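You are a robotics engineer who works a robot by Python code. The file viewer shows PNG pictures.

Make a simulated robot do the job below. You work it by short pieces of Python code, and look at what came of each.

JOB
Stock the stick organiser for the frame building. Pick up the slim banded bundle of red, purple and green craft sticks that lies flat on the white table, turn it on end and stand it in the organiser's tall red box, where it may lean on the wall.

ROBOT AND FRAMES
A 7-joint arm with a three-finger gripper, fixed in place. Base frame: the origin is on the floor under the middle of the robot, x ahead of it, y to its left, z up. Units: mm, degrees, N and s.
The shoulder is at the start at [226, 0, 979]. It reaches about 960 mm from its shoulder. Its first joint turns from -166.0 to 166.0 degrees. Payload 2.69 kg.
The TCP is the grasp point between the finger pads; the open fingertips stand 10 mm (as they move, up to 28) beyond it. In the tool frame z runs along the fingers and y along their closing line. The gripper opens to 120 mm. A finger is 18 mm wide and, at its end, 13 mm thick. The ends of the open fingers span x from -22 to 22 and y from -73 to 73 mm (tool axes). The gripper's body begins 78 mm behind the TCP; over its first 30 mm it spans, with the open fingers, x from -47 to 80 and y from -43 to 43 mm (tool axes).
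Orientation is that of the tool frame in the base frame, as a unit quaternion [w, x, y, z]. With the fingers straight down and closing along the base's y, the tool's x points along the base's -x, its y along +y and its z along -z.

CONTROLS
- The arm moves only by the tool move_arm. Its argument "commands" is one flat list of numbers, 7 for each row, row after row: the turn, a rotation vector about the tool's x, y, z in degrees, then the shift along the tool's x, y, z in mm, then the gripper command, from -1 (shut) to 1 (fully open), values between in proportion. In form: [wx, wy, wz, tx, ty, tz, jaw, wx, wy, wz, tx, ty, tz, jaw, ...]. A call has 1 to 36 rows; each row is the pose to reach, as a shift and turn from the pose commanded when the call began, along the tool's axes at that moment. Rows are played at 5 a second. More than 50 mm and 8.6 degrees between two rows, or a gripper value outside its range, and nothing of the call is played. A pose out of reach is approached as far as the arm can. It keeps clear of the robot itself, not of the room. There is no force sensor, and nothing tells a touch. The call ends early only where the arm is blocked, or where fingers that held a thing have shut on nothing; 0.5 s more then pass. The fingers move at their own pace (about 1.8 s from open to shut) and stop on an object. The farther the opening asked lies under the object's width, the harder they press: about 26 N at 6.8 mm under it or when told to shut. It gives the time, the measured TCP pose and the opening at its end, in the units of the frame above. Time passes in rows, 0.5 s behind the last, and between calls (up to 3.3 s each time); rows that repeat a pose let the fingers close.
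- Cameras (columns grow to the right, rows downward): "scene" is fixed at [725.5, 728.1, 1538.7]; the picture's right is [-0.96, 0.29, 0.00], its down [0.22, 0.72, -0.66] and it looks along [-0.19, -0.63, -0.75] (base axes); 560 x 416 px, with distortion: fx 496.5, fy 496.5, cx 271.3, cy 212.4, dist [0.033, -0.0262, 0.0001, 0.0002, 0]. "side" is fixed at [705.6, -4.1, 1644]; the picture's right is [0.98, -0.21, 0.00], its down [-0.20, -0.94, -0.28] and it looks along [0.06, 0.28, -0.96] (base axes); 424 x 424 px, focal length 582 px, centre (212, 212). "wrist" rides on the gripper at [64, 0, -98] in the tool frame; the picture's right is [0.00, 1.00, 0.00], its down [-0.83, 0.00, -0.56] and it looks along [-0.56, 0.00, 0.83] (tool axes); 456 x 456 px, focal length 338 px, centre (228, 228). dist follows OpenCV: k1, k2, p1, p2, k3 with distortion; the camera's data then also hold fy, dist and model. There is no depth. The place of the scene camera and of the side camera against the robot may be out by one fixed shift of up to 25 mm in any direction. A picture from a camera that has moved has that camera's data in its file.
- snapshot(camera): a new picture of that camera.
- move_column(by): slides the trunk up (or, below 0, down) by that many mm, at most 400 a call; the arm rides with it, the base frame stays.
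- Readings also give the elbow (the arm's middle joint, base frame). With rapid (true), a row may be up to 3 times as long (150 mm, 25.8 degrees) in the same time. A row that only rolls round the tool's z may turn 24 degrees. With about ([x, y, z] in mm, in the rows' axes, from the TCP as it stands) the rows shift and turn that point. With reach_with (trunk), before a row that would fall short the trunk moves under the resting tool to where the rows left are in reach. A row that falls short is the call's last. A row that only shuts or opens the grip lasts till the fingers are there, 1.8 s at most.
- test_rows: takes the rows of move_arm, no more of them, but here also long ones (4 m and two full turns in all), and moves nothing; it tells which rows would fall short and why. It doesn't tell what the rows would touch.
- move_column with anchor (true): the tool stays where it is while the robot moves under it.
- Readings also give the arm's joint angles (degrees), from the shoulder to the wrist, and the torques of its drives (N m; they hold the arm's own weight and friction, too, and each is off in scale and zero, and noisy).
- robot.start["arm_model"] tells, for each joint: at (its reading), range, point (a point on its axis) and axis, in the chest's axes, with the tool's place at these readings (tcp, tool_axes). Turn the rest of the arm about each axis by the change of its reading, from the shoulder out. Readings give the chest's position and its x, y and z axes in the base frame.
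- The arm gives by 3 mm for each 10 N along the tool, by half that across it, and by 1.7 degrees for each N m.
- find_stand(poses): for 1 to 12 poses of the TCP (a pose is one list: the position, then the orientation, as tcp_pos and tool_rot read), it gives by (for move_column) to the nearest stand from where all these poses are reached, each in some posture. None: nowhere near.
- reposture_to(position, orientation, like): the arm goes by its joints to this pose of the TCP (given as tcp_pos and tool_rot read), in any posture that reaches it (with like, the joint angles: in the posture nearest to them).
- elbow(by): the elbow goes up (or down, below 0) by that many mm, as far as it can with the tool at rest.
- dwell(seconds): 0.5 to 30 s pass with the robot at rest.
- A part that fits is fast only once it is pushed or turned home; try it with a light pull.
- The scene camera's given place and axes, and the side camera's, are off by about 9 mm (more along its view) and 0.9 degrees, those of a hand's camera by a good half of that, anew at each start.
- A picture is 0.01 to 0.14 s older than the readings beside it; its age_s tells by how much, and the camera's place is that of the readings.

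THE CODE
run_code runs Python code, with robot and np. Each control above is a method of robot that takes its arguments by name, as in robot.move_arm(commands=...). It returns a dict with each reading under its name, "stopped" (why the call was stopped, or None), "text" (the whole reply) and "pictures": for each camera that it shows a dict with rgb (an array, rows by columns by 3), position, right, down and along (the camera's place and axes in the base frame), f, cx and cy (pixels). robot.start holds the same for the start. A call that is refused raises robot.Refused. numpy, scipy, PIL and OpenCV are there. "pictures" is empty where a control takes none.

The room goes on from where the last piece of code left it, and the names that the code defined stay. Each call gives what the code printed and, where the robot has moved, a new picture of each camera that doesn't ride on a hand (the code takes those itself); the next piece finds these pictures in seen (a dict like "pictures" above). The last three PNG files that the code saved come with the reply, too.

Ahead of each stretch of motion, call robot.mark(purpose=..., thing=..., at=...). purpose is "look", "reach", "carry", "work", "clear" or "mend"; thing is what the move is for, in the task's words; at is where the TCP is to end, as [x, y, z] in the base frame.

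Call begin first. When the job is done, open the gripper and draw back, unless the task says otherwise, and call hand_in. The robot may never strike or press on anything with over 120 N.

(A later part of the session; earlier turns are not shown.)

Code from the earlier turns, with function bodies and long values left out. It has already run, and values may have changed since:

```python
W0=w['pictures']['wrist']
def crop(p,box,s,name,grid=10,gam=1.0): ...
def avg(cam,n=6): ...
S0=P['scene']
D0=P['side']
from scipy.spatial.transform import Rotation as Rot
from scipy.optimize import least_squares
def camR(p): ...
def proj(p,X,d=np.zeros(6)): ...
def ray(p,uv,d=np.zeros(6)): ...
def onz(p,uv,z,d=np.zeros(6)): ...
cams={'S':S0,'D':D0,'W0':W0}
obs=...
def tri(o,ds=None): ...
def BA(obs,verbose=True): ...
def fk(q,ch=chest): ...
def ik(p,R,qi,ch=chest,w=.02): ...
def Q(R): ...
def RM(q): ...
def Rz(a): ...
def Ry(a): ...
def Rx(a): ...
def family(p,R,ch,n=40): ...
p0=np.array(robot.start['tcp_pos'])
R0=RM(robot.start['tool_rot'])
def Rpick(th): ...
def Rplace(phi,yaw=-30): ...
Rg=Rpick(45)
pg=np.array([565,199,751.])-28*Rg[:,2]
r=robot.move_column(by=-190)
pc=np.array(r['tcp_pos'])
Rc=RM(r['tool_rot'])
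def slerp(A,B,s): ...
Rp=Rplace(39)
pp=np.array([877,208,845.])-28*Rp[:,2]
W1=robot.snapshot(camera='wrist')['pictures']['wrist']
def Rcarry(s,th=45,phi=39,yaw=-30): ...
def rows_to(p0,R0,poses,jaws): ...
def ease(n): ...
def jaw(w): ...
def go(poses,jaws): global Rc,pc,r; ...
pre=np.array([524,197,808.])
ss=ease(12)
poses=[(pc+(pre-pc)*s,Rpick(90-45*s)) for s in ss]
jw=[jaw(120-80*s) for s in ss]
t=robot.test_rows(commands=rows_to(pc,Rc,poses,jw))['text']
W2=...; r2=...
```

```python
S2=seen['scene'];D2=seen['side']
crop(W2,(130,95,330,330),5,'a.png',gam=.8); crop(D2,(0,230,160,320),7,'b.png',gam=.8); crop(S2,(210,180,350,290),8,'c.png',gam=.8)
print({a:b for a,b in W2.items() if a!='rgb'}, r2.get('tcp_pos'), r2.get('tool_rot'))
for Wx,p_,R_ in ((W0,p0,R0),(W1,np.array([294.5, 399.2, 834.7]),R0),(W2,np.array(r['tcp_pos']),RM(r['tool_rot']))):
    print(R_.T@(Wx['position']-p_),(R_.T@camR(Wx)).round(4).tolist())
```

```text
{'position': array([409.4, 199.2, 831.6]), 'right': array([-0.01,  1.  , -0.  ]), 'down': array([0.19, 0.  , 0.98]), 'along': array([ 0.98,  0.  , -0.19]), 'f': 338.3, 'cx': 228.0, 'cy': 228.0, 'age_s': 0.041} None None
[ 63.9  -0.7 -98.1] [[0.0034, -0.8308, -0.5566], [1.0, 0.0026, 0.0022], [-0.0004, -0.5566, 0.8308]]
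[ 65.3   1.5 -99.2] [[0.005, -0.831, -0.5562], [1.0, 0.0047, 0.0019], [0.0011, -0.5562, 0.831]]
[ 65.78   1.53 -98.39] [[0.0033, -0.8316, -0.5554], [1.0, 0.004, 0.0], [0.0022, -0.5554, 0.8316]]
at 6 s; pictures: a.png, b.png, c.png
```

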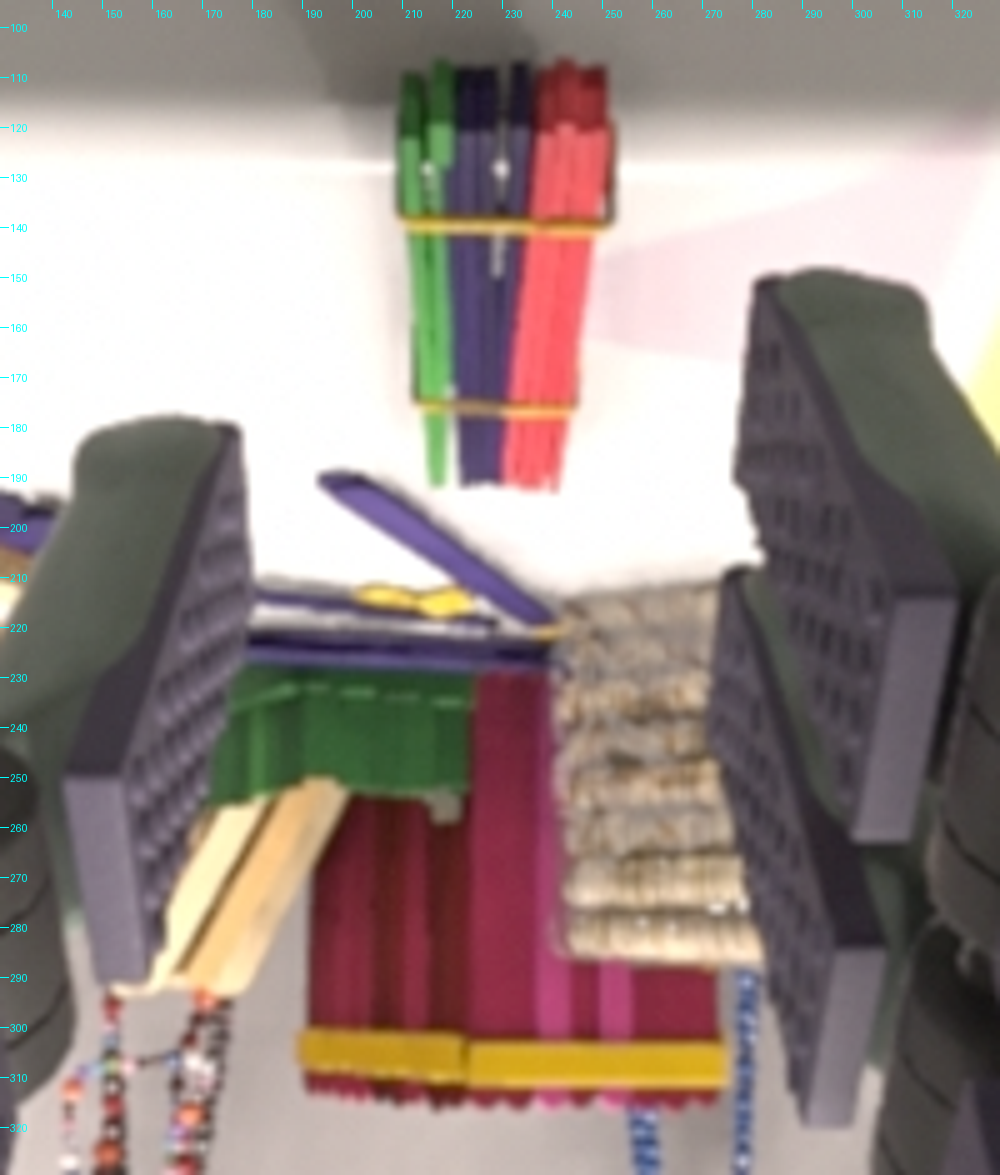

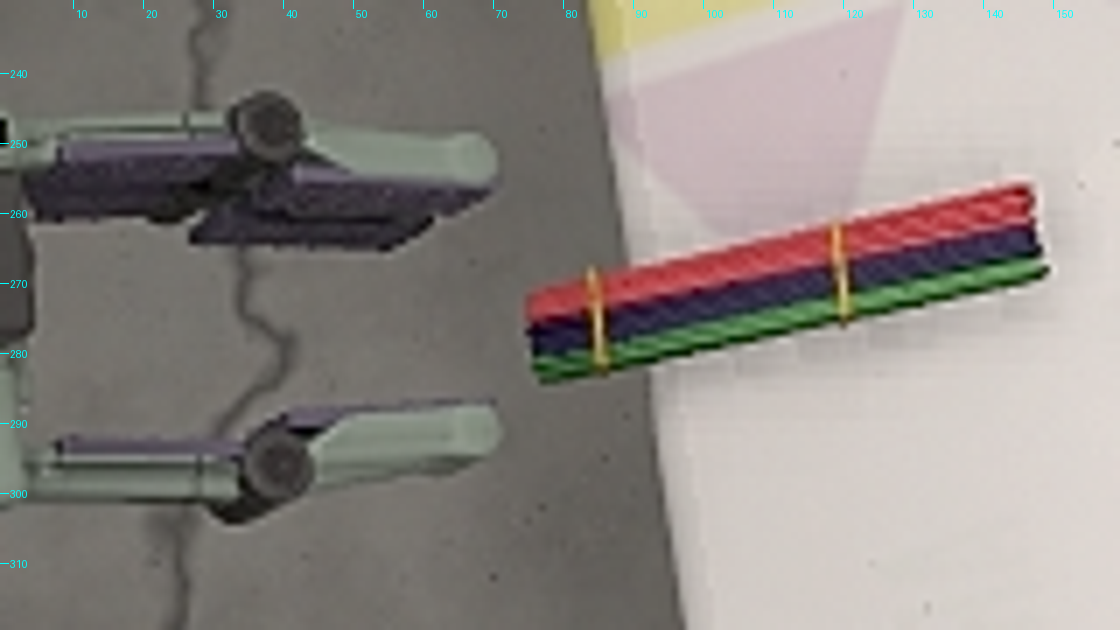

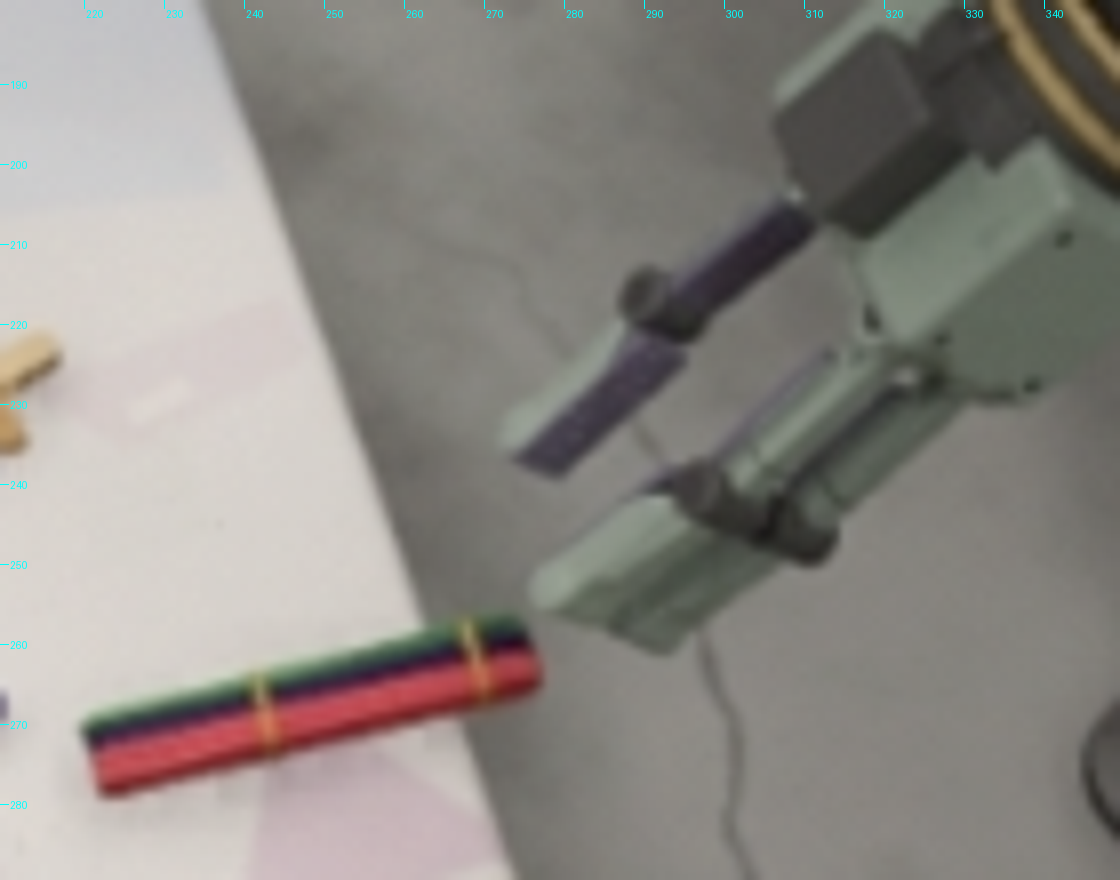

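```python
Mnom=np.array([[0,1,0],[-.831,0,-.5563],[-.5563,0,.831]]).T
def wcam(W,p,R):
    c=dict(W); c['position']=.5*(W['position']+p+R@[64.4,0,-98.2])
    M=slerp(camR(W),R@Rot.from_matrix(Mnom).as_matrix(),.3); c['right'],c['down'],c['along']=M.T; return c
TP={'W0':(np.array([295,400,1024.6]),R0),'W1':(np.array([294.7,400,834.7]),R0),'W2':(np.array([524.6,198,808.2]),Rg)}
for k,Wx in (('W0',W0),('W1',W1),('W2',W2)): cams[k]=wcam(Wx,*TP[k])
for n,uv in dict(band1=(227.5,140.1),band2=(226.4,176.5),t_purp=(197.5,190.5),reel=(424.5,201),boxA=(223.1,311.1),boxB=(275.1,311.9),pack=(241.9,284.9),boxD=(190.5,312.9)).items(): obs[n]['W2']=uv
def fingerobs(g):
    zt_,zr,zo,hw,off,h,ky,kz,kx,ho=g
    L=[('W2','W2',(off+hw,h,zt_),(280.7,150.9)),('W2','W2',(off-hw,h,zt_),(276.5,190.5)),('W2','W2',(off+hw,h,zr),(308.9,214.1)),('W2','W2',(off-hw,h,zr),(300.5,262.5)),
    ('W2','W2',(-off+hw,h,zt_),(273.9,208.9)),('W2','W2',(-off-hw,h,zt_),(270.7,235.5)),('W2','W2',(-off+hw,h,zr),(296.7,284.5)),('W2','W2',(-off-hw,h,zr),(290.5,319.7)),
    ('W2','W2',(hw,-h,zt_),(177.5,180.1)),('W2','W2',(-hw,-h,zt_),(180.3,213.5)),('W2','W2',(hw,-h,zr),(153.9,250.1)),('W2','W2',(-hw,-h,zr),(159.1,291.5)),
    ('W2','W2',(kx,-ky,kz),(109.5,253)),('W2','W2',(off+kx,ky,kz),(353.5,218)),
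    ('D','W2',(-kx,-ky,kz),(39.5,295.6)),('D','W2',(-off-kx,ky,kz),(37.8,247.1)),('S','W2',(-kx,-ky,kz),(289.9,216.1)),('S','W2',(-off-kx,ky,kz),(296.8,240.1)),
    ('S','W2',(-hw,-h,zt_),(273.6,237.1)),('S','W2',(hw,-h,zt_),(279.5,239.5)),('D','W2',(off+hw,h,zt_),(55.2,265.2)),('D','W2',(-off-hw,h,zt_),(70.2,257.1)),
    ('W0','W0',(off+hw,ho,zo),(405.5,170.5)),('W0','W0',(off-hw,ho,zo),(391,213.5)),('W0','W0',(-off+hw,ho,zo),(384.5,232.5)),('W0','W0',(-off-hw,ho,zo),(373.5,267.5)),('W0','W0',(hw,-ho,zo),(60,200.5)),('W0','W0',(-hw,-ho,zo),(71,239))]
    return L
g0=np.array([25,-10,9,8.5,13,19.8,32,-18,9.5,60.]); gs=np.array([3,5,1,1,.5,.5,5,5,2,.5])
def BA2(obs,verbose=True):
    names=list(obs); ws=[k for k in cams if k[0]=='W']; nw=len(ws); o0=32+6*nw
    def unpack(x):
        sh=x[18:21]
        ds={'S':x[0:6].copy(),'D':x[6:12].copy(),'W':x[12:18].copy()}
        ds['S'][:3]+=camR(S0).T@sh; ds['D'][:3]+=camR(D0).T@sh
        for i,k in enumerate(ws): ds[k]=ds['W']+x[32+6*i:38+6*i]
        return ds,x[21],x[22:32],dict(zip(names,x[o0:].reshape(-1,3)))
    def res(x):
        ds,zt,g,X=unpack(x); r=[x[0:6]/[7,7,11,.55,.55,.55],x[6:12]/[7,7,11,.55,.55,.55],x[12:18]/[3,3,4,.35,.35,.35],x[18:21]/11,(g-g0)/gs,x[32:o0]/np.tile([.7,.7,.7,.15,.15,.15],nw)]
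        for n in names:
            for k,uv in obs[n].items():
                r.append((proj(cams[k],X[n],ds[k])-uv)/(1.5 if n[:3] in('box','pac') else .6))
            if n[:2]=='t_': r.append([(X[n][2]-zt-2)/1.])
        for k,tk,pt,uv in fingerobs(g):
            r.append((proj(cams[k],TP[tk][0]+TP[tk][1]@pt,ds[k[0]])-uv)/(1.3 if k[0]=='W' else .8))
        return np.concatenate(r)
    X0=[tri(obs[n]) for n in names]
    s=least_squares(res,np.r_[np.zeros(21),X0[1][2],g0,np.zeros(6*nw),np.ravel(X0)])
    ds,zt,g,X=unpack(s.x); sd=np.sqrt(np.diag(np.linalg.inv(s.jac.T@s.jac)))
    if verbose:
        print('cost',s.cost,ds,'table',zt,sd[21],'g',g)
        for i,n in enumerate(names): print(n,X[n],sd[o0+3*i:o0+3+3*i],{k:(proj(cams[k],X[n],ds[k])-uv).round(1).tolist() for k,uv in obs[n].items()})
        print([(k,(proj(cams[k],TP[tk][0]+TP[tk][1]@pt,ds[k[0]])-uv).round(1).tolist()) for k,tk,pt,uv in fingerobs(g)])
    return ds,zt,g,X
ds,zt,g,X=BA2(obs)
print(np.linalg.norm(X['t_l1']-X['t_l2']))
for n,uv in dict(e1=(74.6,271.5),e2=(76.2,284),e3=(146.8,255.8),e4=(149,268.8)).items(): print(n,onz(D0,uv,zt+7,ds['D']))
for uv in [(88.5,265),(91.8,283),(83,226),(94.8,299)]: print('edge D',onz(D0,uv,zt-5,ds['D']))
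for uv in [(209.5,139),(252,141),(212.5,176),(245,177)]: print('band',onz(cams['W2'],uv,X['band1'][2],ds['W2']))
```

```text
cost 53.90547953005957 {'S': array([ -2.16,   7.2 , -27.63,   0.03,   0.37,  -0.16]), 'D': array([11.72, -7.  ,  8.24,  0.07,  0.29, -0.2 ]), 'W': array([-2.04, -3.91, -0.82,  0.02,  0.65, -0.42]), 'W0': array([-1.98, -3.88, -0.75, -0.04,  0.66, -0.44]), 'W1': array([-2.05, -3.55, -1.13, -0.11,  0.57, -0.53]), 'W2': array([-2.07, -4.17, -0.3 ,  0.08,  0.59, -0.4 ])} table 738.2065179548896 1.482864968777279 g [ 28.47 -19.12   8.4    8.25  12.62  21.04  32.64 -22.46   9.66  59.4 ]
reel [643.18 342.18 759.92] [1.18 0.81 1.26] {'S': [0.4, 0.1], 'D': [-0.3, -0.3], 'W0': [0.1, 0.1], 'W1': [0.2, -0.2], 'W2': [-0.5, 0.1]}
t_wire1 [663.16 398.46 740.14] [1.38 0.94 1.45] {'S': [-0.1, 0.0], 'D': [-0.1, -0.0], 'W0': [-0.0, 0.1], 'W1': [0.0, -0.1]}
t_wire2 [721.89 386.48 740.79] [1.54 1.15 1.61] {'S': [-0.0, 0.1], 'D': [0.2, -0.1], 'W0': [-0.1, -0.4]}
t_purp [686.03 174.69 740.38] [1.37 0.85 1.37] {'S': [-0.2, 0.1], 'D': [0.0, 0.3], 'W0': [-0.3, -0.2], 'W2': [0.3, 0.0]}
band1 [567.28 198.47 751.02] [1.04 0.59 1.12] {'S': [0.0, 0.4], 'D': [0.3, 0.4], 'W0': [-0.0, -0.1], 'W1': [-0.3, 0.2], 'W2': [0.2, -0.1]}
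band2 [621.06 198.25 750.9 ] [1.16 0.68 1.19] {'S': [0.1, 0.1], 'D': [-0.1, -0.0], 'W0': [0.3, -0.1], 'W1': [0.1, 0.3], 'W2': [-0.3, -0.1]}
t_l1 [776.5   82.24 739.8 ] [1.75 1.3  1.62] {'S': [-0.5, 0.1], 'D': [-0.3, -0.4], 'W0': [-0.6, 0.0]}
t_l2 [880.99  68.73 739.92] [2.18 1.55 1.7 ] {'S': [0.1, 0.3], 'D': [-0.1, -0.0], 'W0': [-0.3, 0.3]}
boxA [834.4  197.44 847.42] [2.29 1.55 2.  ] {'S': [-0.3, 0.8], 'D': [-0.3, -0.1], 'W0': [-0.5, -0.2], 'W2': [-0.2, 0.3]}
boxB [873.13 267.2  848.43] [2.4  1.65 2.14] {'S': [0.1, -0.4], 'D': [-0.1, -1.2], 'W0': [-0.8, 0.1], 'W2': [-0.1, -0.7]}
boxC [942.22 224.75 854.1 ] [2.75 2.34 4.23] {'S': [-0.4, 0.0], 'D': [-0.3, 0.1]}
boxD [910.42 151.38 853.49] [2.61 1.89 2.55] {'S': [-0.2, 0.1], 'D': [-0.1, 0.4], 'W2': [0.2, 0.1]}
pack [766.85 218.09 816.48] [2.12 1.39 1.85] {'S': [0.6, -1.1], 'D': [0.9, -0.5], 'W0': [-1.3, 0.1], 'W2': [1.1, -0.7]}
f1 [744.86 106.59 746.72] [1.62 1.2  1.76] {'S': [0.0, -0.6], 'D': [-0.2, 0.7], 'W0': [1.2, 0.3]}
f2 [770.16  38.42 745.73] [1.79 1.4  1.85] {'S': [0.1, -0.2], 'D': [-0.0, 0.2], 'W0': [0.3, 0.1]}
f3 [647.76  69.49 743.25] [1.39 1.27 2.55] {'S': [0.2, -0.1], 'D': [0.2, -0.0]}
f4 [670.79  -0.58 745.11] [1.53 1.55 2.78] {'S': [0.3, -0.1], 'D': [0.2, -0.0]}
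[('W2', [1.0, -0.5]), ('W2', [0.9, -1.9]), ('W2', [-2.6, 1.0]), ('W2', [-2.4, -0.0]), ('W2', [1.5, -2.0]), ('W2', [1.3, 2.8]), ('W2', [-2.3, -0.3]), ('W2', [-2.3, 0.6]), ('W2', [-2.7, -1.3]), ('W2', [-2.8, 0.1]), ('W2', [0.5, 0.6]), ('W2', [0.7, 0.8]), ('W2', [0.3, 0.7]), ('W2', [0.7, -0.3]), ('D', [0.1, 0.1]), ('D', [0.5, 0.8]), ('S', [-0.3, 0.1]), ('S', [-0.5, 0.0]), ('S', [0.2, -0.3]), ('S', [-0.1, -0.4]), ('D', [0.0, -0.8]), ('D', [0.1, -0.8]), ('W0', [1.1, 0.7]), ('W0', [1.6, -0.5]), ('W0', [1.5, 0.2]), ('W0', [1.3, -1.3]), ('W0', [1.9, -0.1]), ('W0', [2.0, -0.7])]
105.35674517301625
e1 [551.62 208.75 745.21]
e2 [551.23 188.92 745.21]
e3 [665.37 209.97 745.21]
e4 [665.05 188.99 745.21]
edge D [572.25 217.26 733.21]
edge D [572.99 187.93 733.21]
edge D [573.18 282.07 733.21]
edge D [573.75 162.27 733.21]
band [566.4  189.3  751.02]
band [568.   210.8  751.02]
band [620.24 189.27 751.02]
band [621.4  210.76 751.02]
at 6 s; pictures: none, as the robot has not moved
```

```python
pg=np.array([551.7,198.7,759.8])
poses=[(pc+(pg-pc)*s,Rg) for s in ease(5)]; jw=[jaw(40)]*5
t=robot.test_rows(commands=rows_to(pc,Rc,poses,jw))['text'];print(t)
if t.startswith('every'):
    robot.mark(purpose='reach',thing='banded bundle of craft sticks',at=[float(v) for v in pg])
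    go(poses,jw)
    W3=robot.snapshot(camera='wrist')['pictures']['wrist']; crop(W3,(110,110,350,350),4,'a.png',gam=.8)
    D3=robot.snapshot(camera='side')['pictures']['side'];S3=robot.snapshot(camera='scene')['pictures']['scene']
    crop(D3,(20,230,180,320),7,'b.png',gam=.8); crop(S3,(210,200,350,310),8,'c.png',gam=.8)
```

```text
every row is in reach
t: 7.1
tcp_pos: [550.9, 200.3, 760.7]
tool_rot: [0.383, -0.002, 0.924, 0.0]
width: 39.4
joint angles: [29.4, 112.7, -66.4, 143.8, -98.6, 105.2, -66.1]
joint torques: [0.71, 10.85, 6.28, -4.08, -1.22, 0.37, 0.11]
elbow: [523.8, -133.7, 943.1]
joints allow a turn about the tool's z of: [240.0, -100.0]
trunk travel left (down, up): [-366.0, 247.0]
chest position: [126.7, -0.3, 790.3]
chest axes: [[1.0, 0.0, 0.0002], [0.0, 1.0, 0.0], [-0.0002, 0.0, 1.0]]
err [-0.8  1.6  0.9] [-0.09 -0.03  0.21]
at 7 s; pictures: scene, side, a.png, b.png, c.png
```

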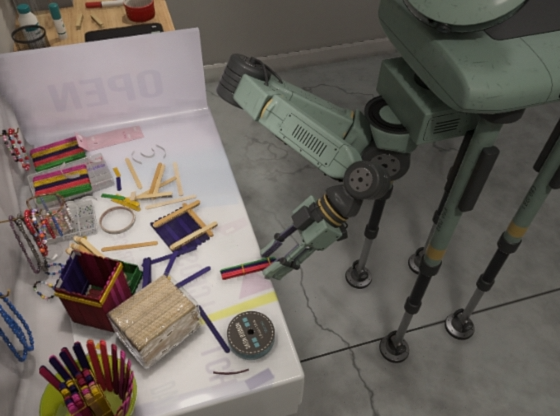

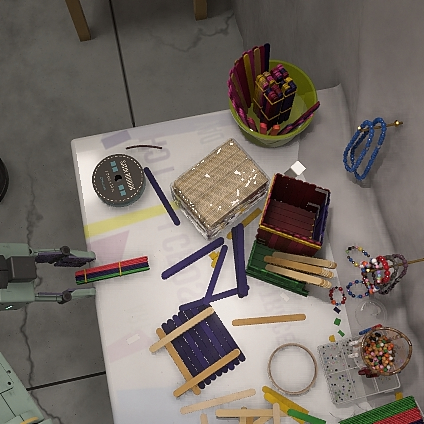

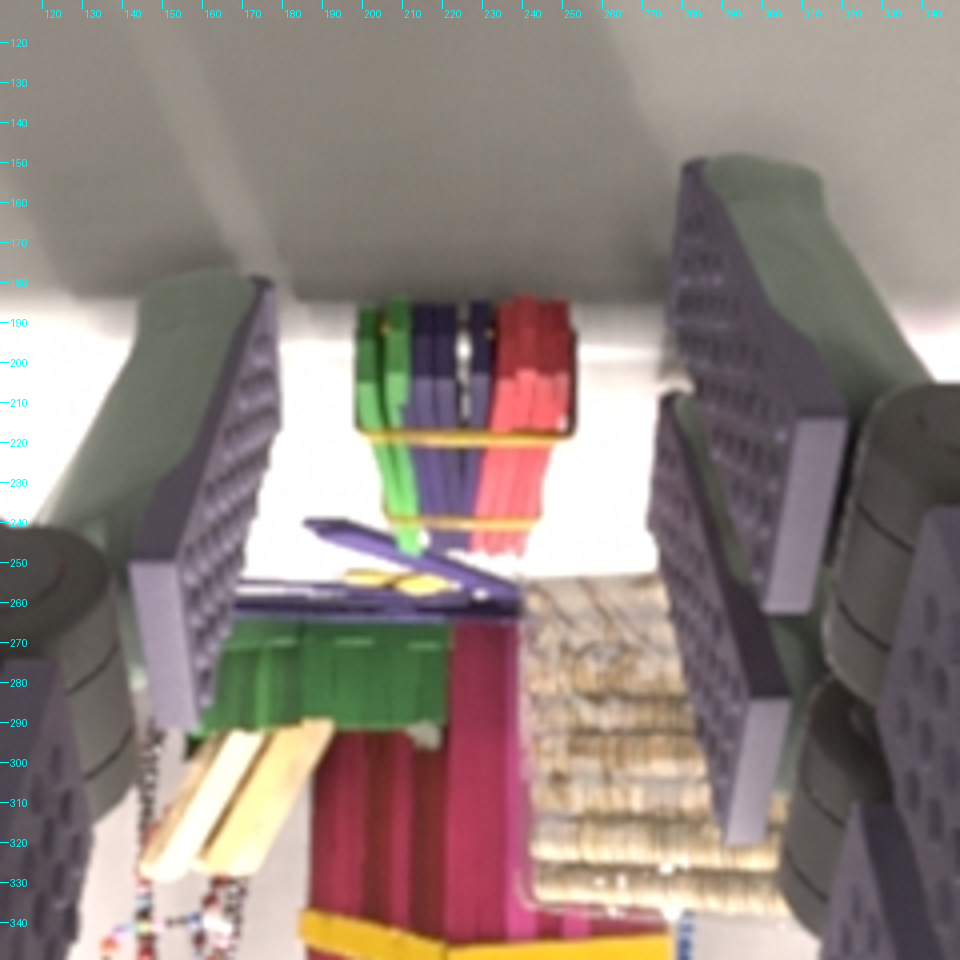

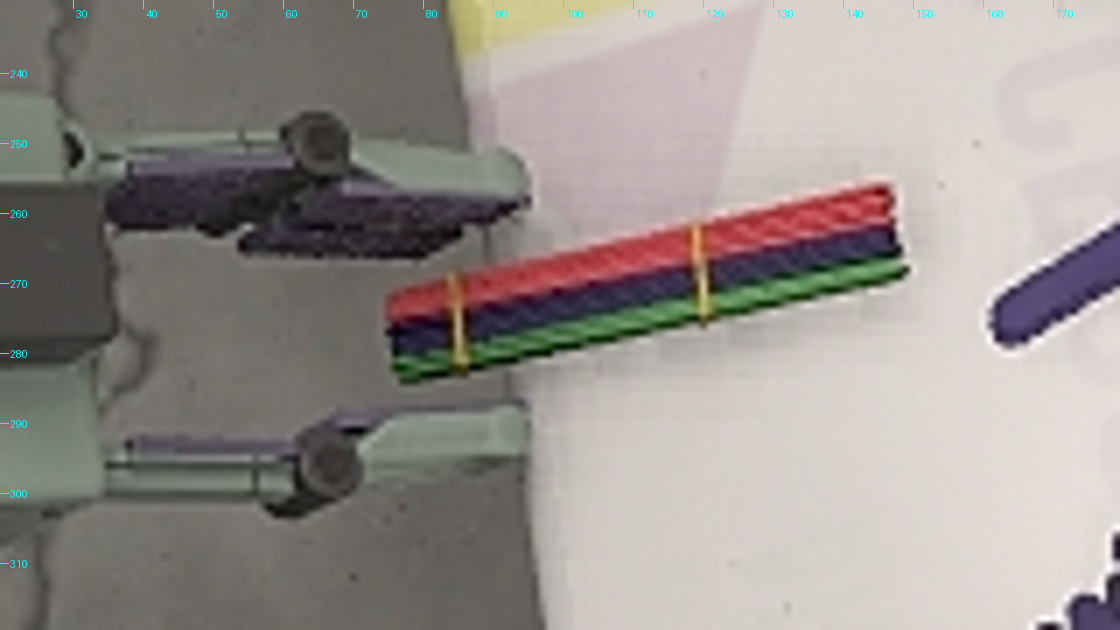

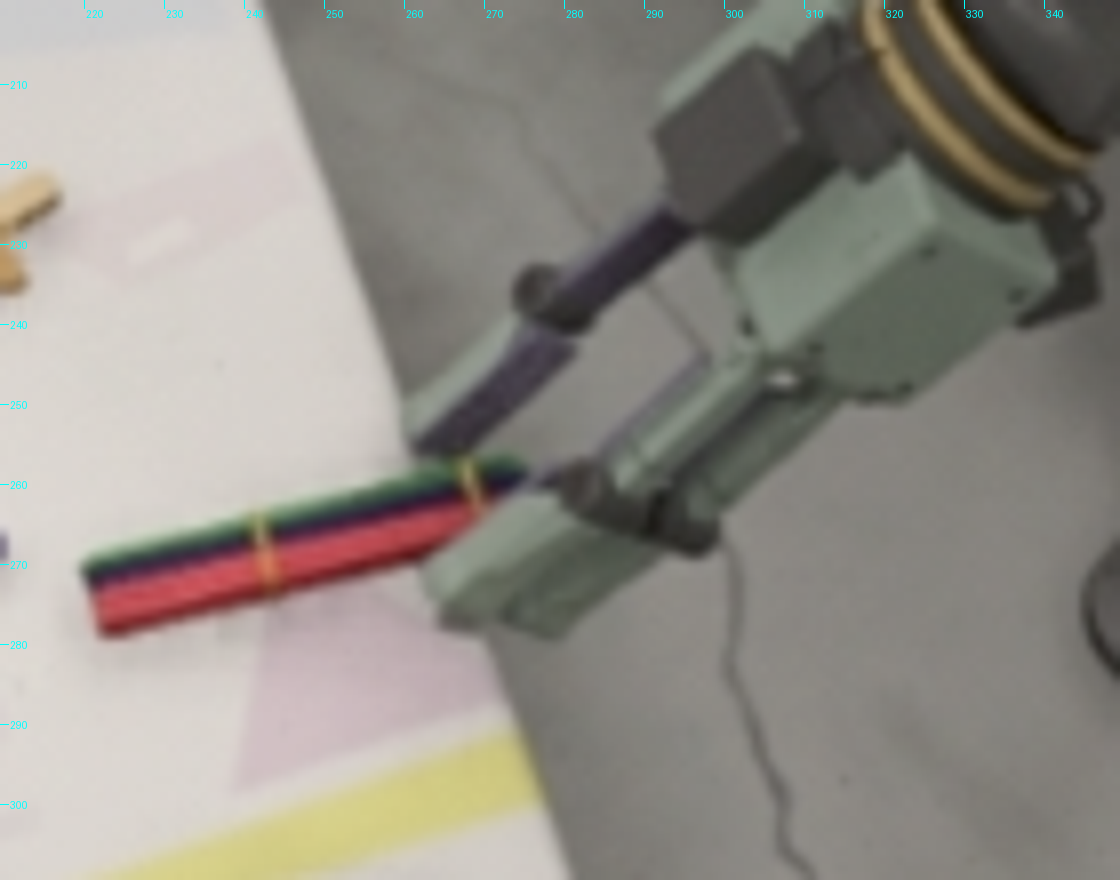

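```python
go([(pg,Rg)],[-1])
W4=robot.snapshot(camera='wrist')['pictures']['wrist']; crop(W4,(110,110,350,350),4,'a.png',gam=.8)
if 12<r['width']<23:
    robot.mark(purpose='carry',thing='banded bundle of craft sticks',at=[870.,220.,860.])
    up=pg+[8,0,60]
    go([(pg+(up-pg)*s,Rg) for s in ease(5)],[-1]*5)
    W5=robot.snapshot(camera='wrist')['pictures']['wrist']; crop(W5,(110,110,350,350),4,'b.png',gam=.8)
    D5=robot.snapshot(camera='side')['pictures']['side'];crop(D5,(20,220,180,320),7,'c.png',gam=.8)
```

```text
t: 8.1
tcp_pos: [551.5, 200.3, 759.9]
tool_rot: [0.384, -0.001, 0.923, 0.0]
width: 20.2
joint angles: [29.5, 112.7, -66.4, 143.9, -98.7, 105.1, -66.1]
joint torques: [1.37, 9.73, 6.25, -2.9, -0.8, 0.32, 0.04]
elbow: [527.3, -130.6, 940.3]
joints allow a turn about the tool's z of: [240.0, -100.0]
trunk travel left (down, up): [-366.0, 247.0]
chest position: [126.7, -0.3, 790.3]
chest axes: [[1.0, 0.0, 0.0001], [0.0, 1.0, 0.0], [-0.0001, 0.0, 1.0]]
err [-0.2  1.6  0.1] [-0.04 -0.18  0.11]
t: 9.6
tcp_pos: [561.0, 200.0, 820.3]
tool_rot: [0.382, -0.001, 0.924, 0.0]
width: 20.2
joint angles: [31.1, 114.4, -57.7, 137.2, -93.0, 107.8, -73.8]
joint torques: [0.9, 11.08, 6.77, -4.22, -1.31, 0.41, 0.1]
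elbow: [516.1, -141.6, 955.0]
joints allow a turn about the tool's z of: [240.0, -90.0]
trunk travel left (down, up): [-366.0, 247.0]
chest position: [126.6, 0.5, 789.0]
chest axes: [[1.0, 0.0, -0.0001], [0.0, 1.0, 0.0], [0.0001, 0.0, 1.0]]
err [1.3 1.3 0.5] [-0.04  0.08  0.11]
at 10 s; pictures: scene, side, a.png, b.png, c.png
```

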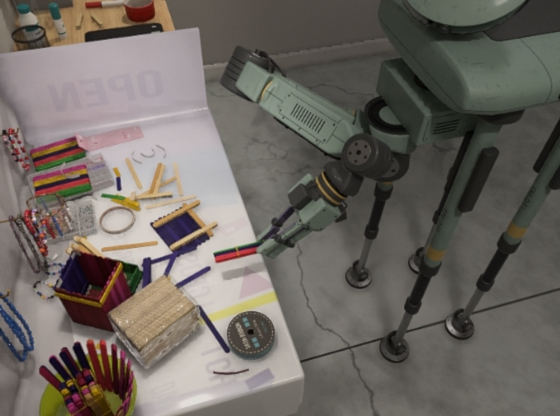

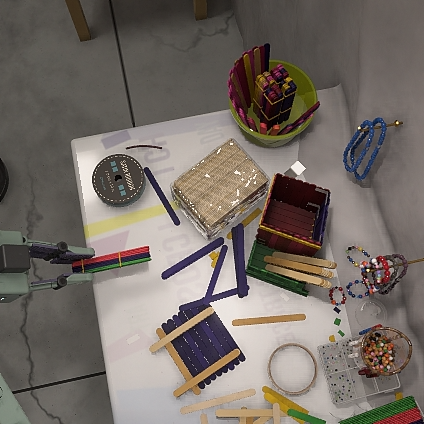

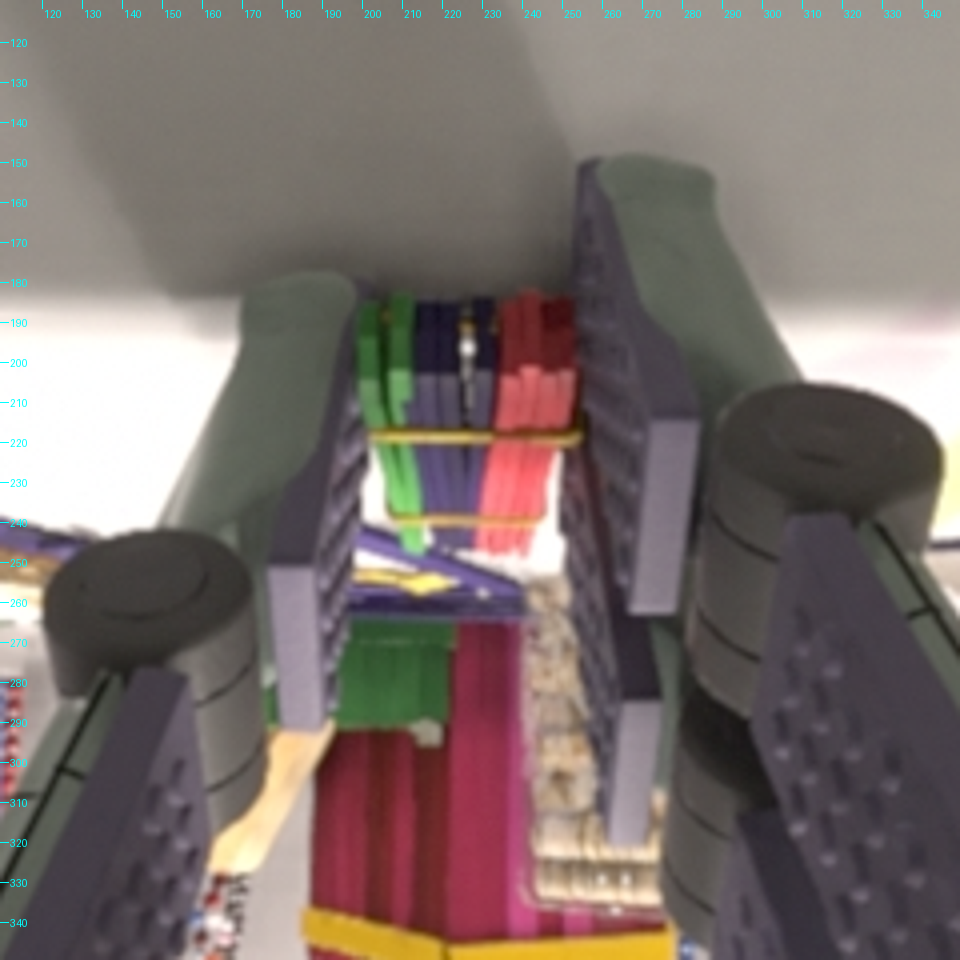

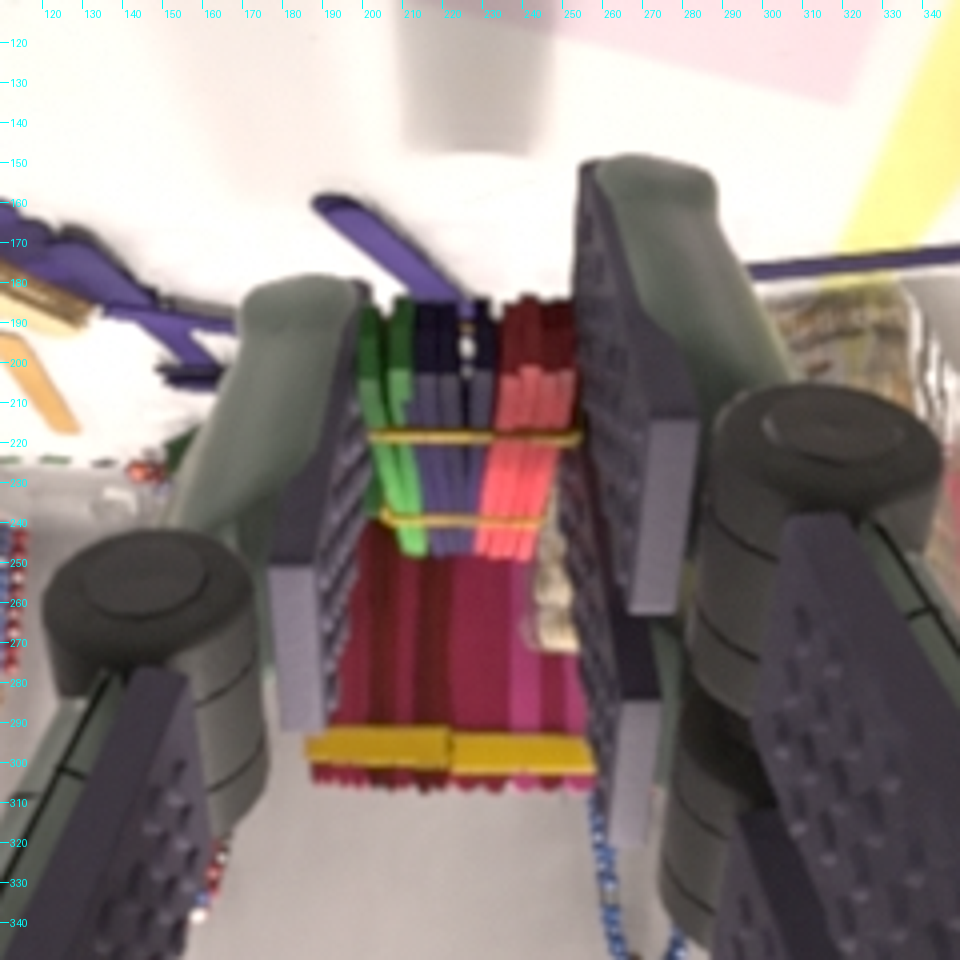

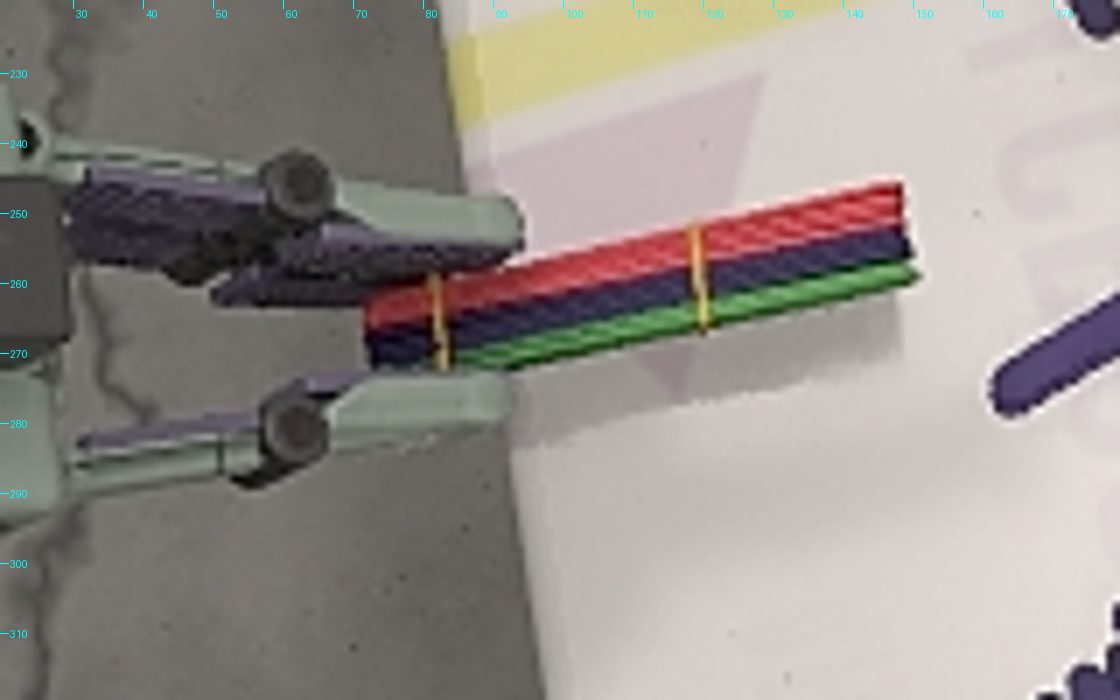

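```python
pgr=np.array([551.6,199.9,760.1])
Et=Rg.T@(np.array([551.4,199.9,744.7])-pgr); Ft=Rg.T@(np.array([665.2,199.9,744.7])-pgr); print(Et,Ft)
crop(D0,(245,160,345,265),10,'a.png',gam=.6)
rim=np.array([onz(D0,uv,853,ds['D']) for uv in [(262,223.5),(276.5,173.5),(328.5,190.5),(319.5,243)]]); print(rim,rim.mean(0))
bc=rim.mean(0)
Rp=Rplace(40); print(Rp@Et,Rp@Ft)
hov=np.r_[bc[:2]-8*Rz(-30)[:2,0],878]-Rp@Ft; print(hov)
def bez(P,s): 
    P=[np.array(p,float) for p in P]
    while len(P)>1: P=[a+(b-a)*s for a,b in zip(P[:-1],P[1:])]
    return P[0]
def trap(n,k=3):
    v=np.minimum(np.minimum(np.arange(1,n+1),np.arange(n,0,-1))/(k+1),1); return np.cumsum(v)/v.sum()
ss=trap(29,3)
poses=[(bez([pc,pc+[30,0,90],hov+[-170,10,5],hov],s),Rcarry(s,45,40,-30)) for s in ss]
prev=(pc,Rc); q=np.array(r['joint angles']); ch=np.array(r['chest position'])
for p,R in poses:
    q,e=ik(p,R,q,ch)
    print(p.round(0),(p+R@Ft).round(0),round(np.linalg.norm(p-prev[0])),round(np.degrees(Rot.from_matrix(prev[1].T@R).magnitude()),1),q.round(0),fk(q,ch)[2][3].round(0)); prev=(p,R)
cm=np.array(rows_to(pc,Rc,poses,[-1]*len(poses))).reshape(-1,7); print(np.linalg.norm(np.diff(cm[:,:3],axis=0),axis=1).max())
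print(robot.test_rows(commands=rows_to(pc,Rc,poses+[(hov-[0,0,136],Rp)],[-1]*(len(poses)+1)))['text'])
```

```text
[11.03  0.   10.75] [-69.44   0.    91.22]
[[837.46 196.81 853.  ]
 [875.13 264.82 853.  ]
 [941.39 224.53 853.  ]
 [908.89 153.06 853.  ]] [890.72 209.81 853.  ]
[13.3  -7.68 -1.14] [   4.71   -2.72 -114.51]
[879.08 216.53 992.51]
[561. 199. 822.] [674. 196. 807.] 3 1.9 [ 31. 115. -57. 137. -93. 108. -72.] [ 515. -140.  956.]
[563. 199. 828.] [676. 191. 812.] 6 3.9 [ 31. 115. -57. 136. -92. 109. -69.] [ 515. -139.  958.]
[566. 199. 835.] [678. 183. 819.] 8 5.8 [ 31. 115. -57. 135. -92. 109. -64.] [ 514. -137.  961.]
[571. 199. 846.] [681. 173. 827.] 11 7.8 [ 31. 116. -56. 133. -91. 110. -58.] [ 513. -134.  965.]
[577. 200. 856.] [683. 164. 835.] 12 7.8 [ 30. 117. -56. 130. -91. 111. -51.] [ 511. -132.  969.]
[583. 201. 866.] [686. 155. 842.] 12 7.8 [ 30. 117. -56. 128. -91. 111. -45.] [ 510. -129.  973.]
[590. 202. 876.] [688. 148. 848.] 12 7.8 [ 30. 118. -56. 125. -91. 112. -39.] [ 509. -126.  976.]
[598. 203. 885.] [690. 141. 854.] 13 7.8 [ 29. 119. -57. 123. -91. 112. -34.] [ 508. -122.  980.]
[607. 204. 895.] [692. 136. 858.] 13 7.8 [ 29. 120. -57. 120. -91. 112. -28.] [ 507. -119.  984.]
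[616. 205. 904.] [694. 132. 863.] 13 7.8 [ 28. 120. -58. 117. -91. 113. -22.] [ 507. -114.  987.]
[626. 207. 913.] [696. 129. 866.] 14 7.8 [ 27. 121. -58. 114. -92. 113. -16.] [ 506. -110.  990.]
[637. 208. 922.] [699. 127. 869.] 14 7.8 [ 26. 122. -59. 111. -92. 113. -11.] [ 506. -105.  993.]
[649. 209. 930.] [702. 127. 872.] 14 7.8 [ 26. 122. -60. 108. -93. 113.  -5.] [506. -99. 996.]
[661. 211. 938.] [706. 127. 874.] 14 7.8 [ 25. 123. -61. 105. -94. 113.   0.] [506. -93. 998.]
[673. 212. 945.] [711. 130. 875.] 15 7.8 [ 23. 123. -62. 102. -95. 114.   6.] [ 507.  -87. 1000.]
[687. 213. 953.] [717. 133. 877.] 15 7.8 [ 22. 124. -64.  98. -96. 114.  11.] [ 508.  -79. 1002.]
[700. 214. 959.] [724. 137. 878.] 15 7.8 [ 21. 124. -65.  94. -97. 114.  16.] [ 510.  -72. 1003.]
[715. 216. 965.] [732. 143. 878.] 16 7.8 [ 19. 124. -66.  91. -98. 114.  22.] [ 512.  -63. 1002.]
[730. 217. 971.] [741. 149. 879.] 16 7.8 [  17.  124.  -67.   87. -100.  114.   27.] [ 514.  -54. 1002.]
[746. 217. 976.] [752. 156. 879.] 16 7.8 [  15.  124.  -69.   82. -101.  114.   32.] [ 516.  -44. 1001.]
[762. 218. 980.] [764. 164. 879.] 17 7.8 [  13.  124.  -70.   78. -103.  113.   36.] [ 519.  -33. 1000.]
[778. 218. 984.] [778. 172. 879.] 17 7.8 [  11.  124.  -72.   73. -105.  113.   41.] [521. -21. 999.]
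[796. 219. 987.] [794. 180. 879.] 17 7.8 [   8.  124.  -74.   68. -107.  112.   46.] [522.  -8. 997.]
[813. 219. 990.] [811. 188. 879.] 18 7.8 [   5.  123.  -75.   62. -109.  112.   50.] [524.   7. 995.]
[831. 218. 991.] [830. 196. 879.] 18 7.8 [   2.  123.  -77.   56. -111.  111.   54.] [525.  23. 992.]
[850. 218. 992.] [850. 204. 879.] 19 7.8 [  -2.  123.  -79.   48. -113.  109.   58.] [525.  43. 989.]
[864. 217. 993.] [867. 209. 878.] 14 5.9 [  -5.  122.  -81.   42. -115.  108.   60.] [523.  61. 987.]
[874. 217. 993.] [878. 212. 878.] 10 3.9 [  -8.  122.  -82.   36. -117.  107.   61.] [521.  76. 985.]
[879. 217. 993.] [884. 214. 878.] 5 2.0 [ -10.  122.  -83.   33. -118.  106.   62.] [519.  85. 984.]
8.051959440638553
every row is in reach
at 10 s; pictures: scene, side, a.png
```

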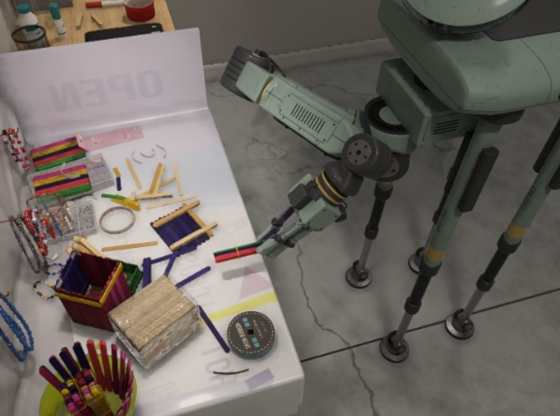

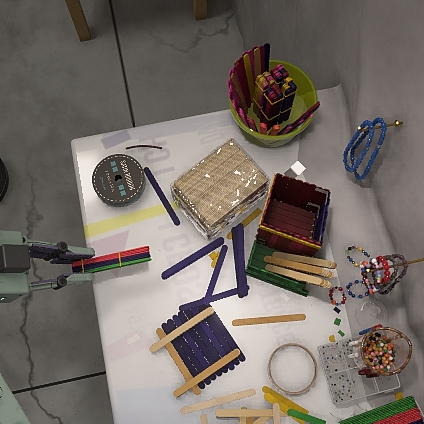

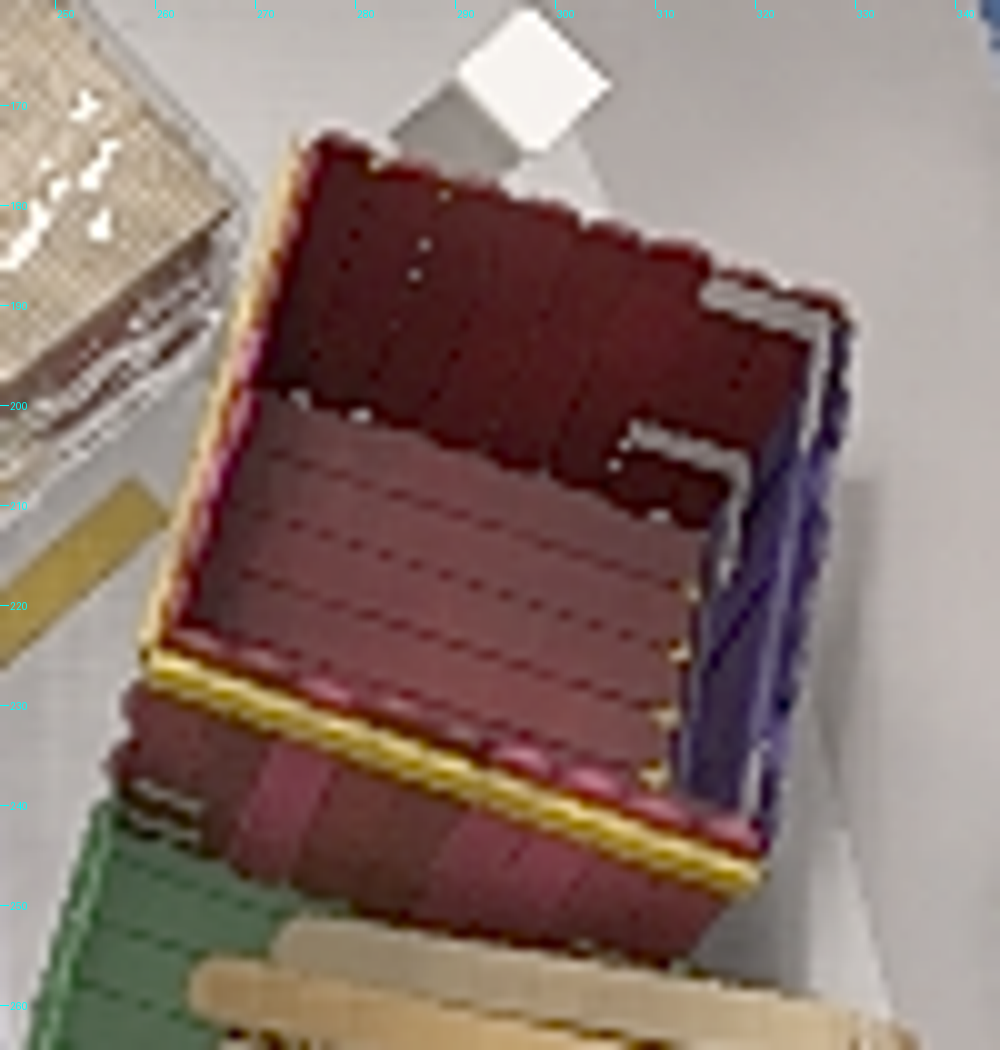

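```python
robot.mark(purpose='carry',thing='banded bundle of craft sticks',at=[float(hov[0]),float(hov[1]),858.])
go(poses,[-1]*len(poses))
W6=robot.snapshot(camera='wrist')['pictures']['wrist']; crop(W6,(110,110,350,350),4,'a.png',gam=.7)
D6=robot.snapshot(camera='side')['pictures']['side'];S6=robot.snapshot(camera='scene')['pictures']['scene']
crop(D6,(220,120,380,280),6,'b.png',gam=.8); crop(S6,(20,170,200,340),6,'c.png',gam=.8)
```

```text
t: 15.7
tcp_pos: [878.9, 217.5, 991.8]
tool_rot: [0.087, 0.908, -0.243, 0.331]
width: 20.2
joint angles: [-10.3, 122.3, -83.5, 31.9, -117.1, 105.5, 61.3]
joint torques: [1.41, 22.28, 3.97, -0.03, -1.09, -0.52, 0.06]
elbow: [515.3, 87.6, 985.5]
joints allow a turn about the tool's z of: [110.0, -230.0]
trunk travel left (down, up): [-366.0, 247.0]
chest position: [126.6, 0.4, 789.1]
chest axes: [[1.0, 0.0, -0.0001], [0.0, 1.0, 0.0001], [0.0001, -0.0001, 1.0]]
err [-0.18  0.97 -0.71] [ 0.14 -0.09  0.09]
at 16 s; pictures: scene, side, a.png, b.png, c.png
```

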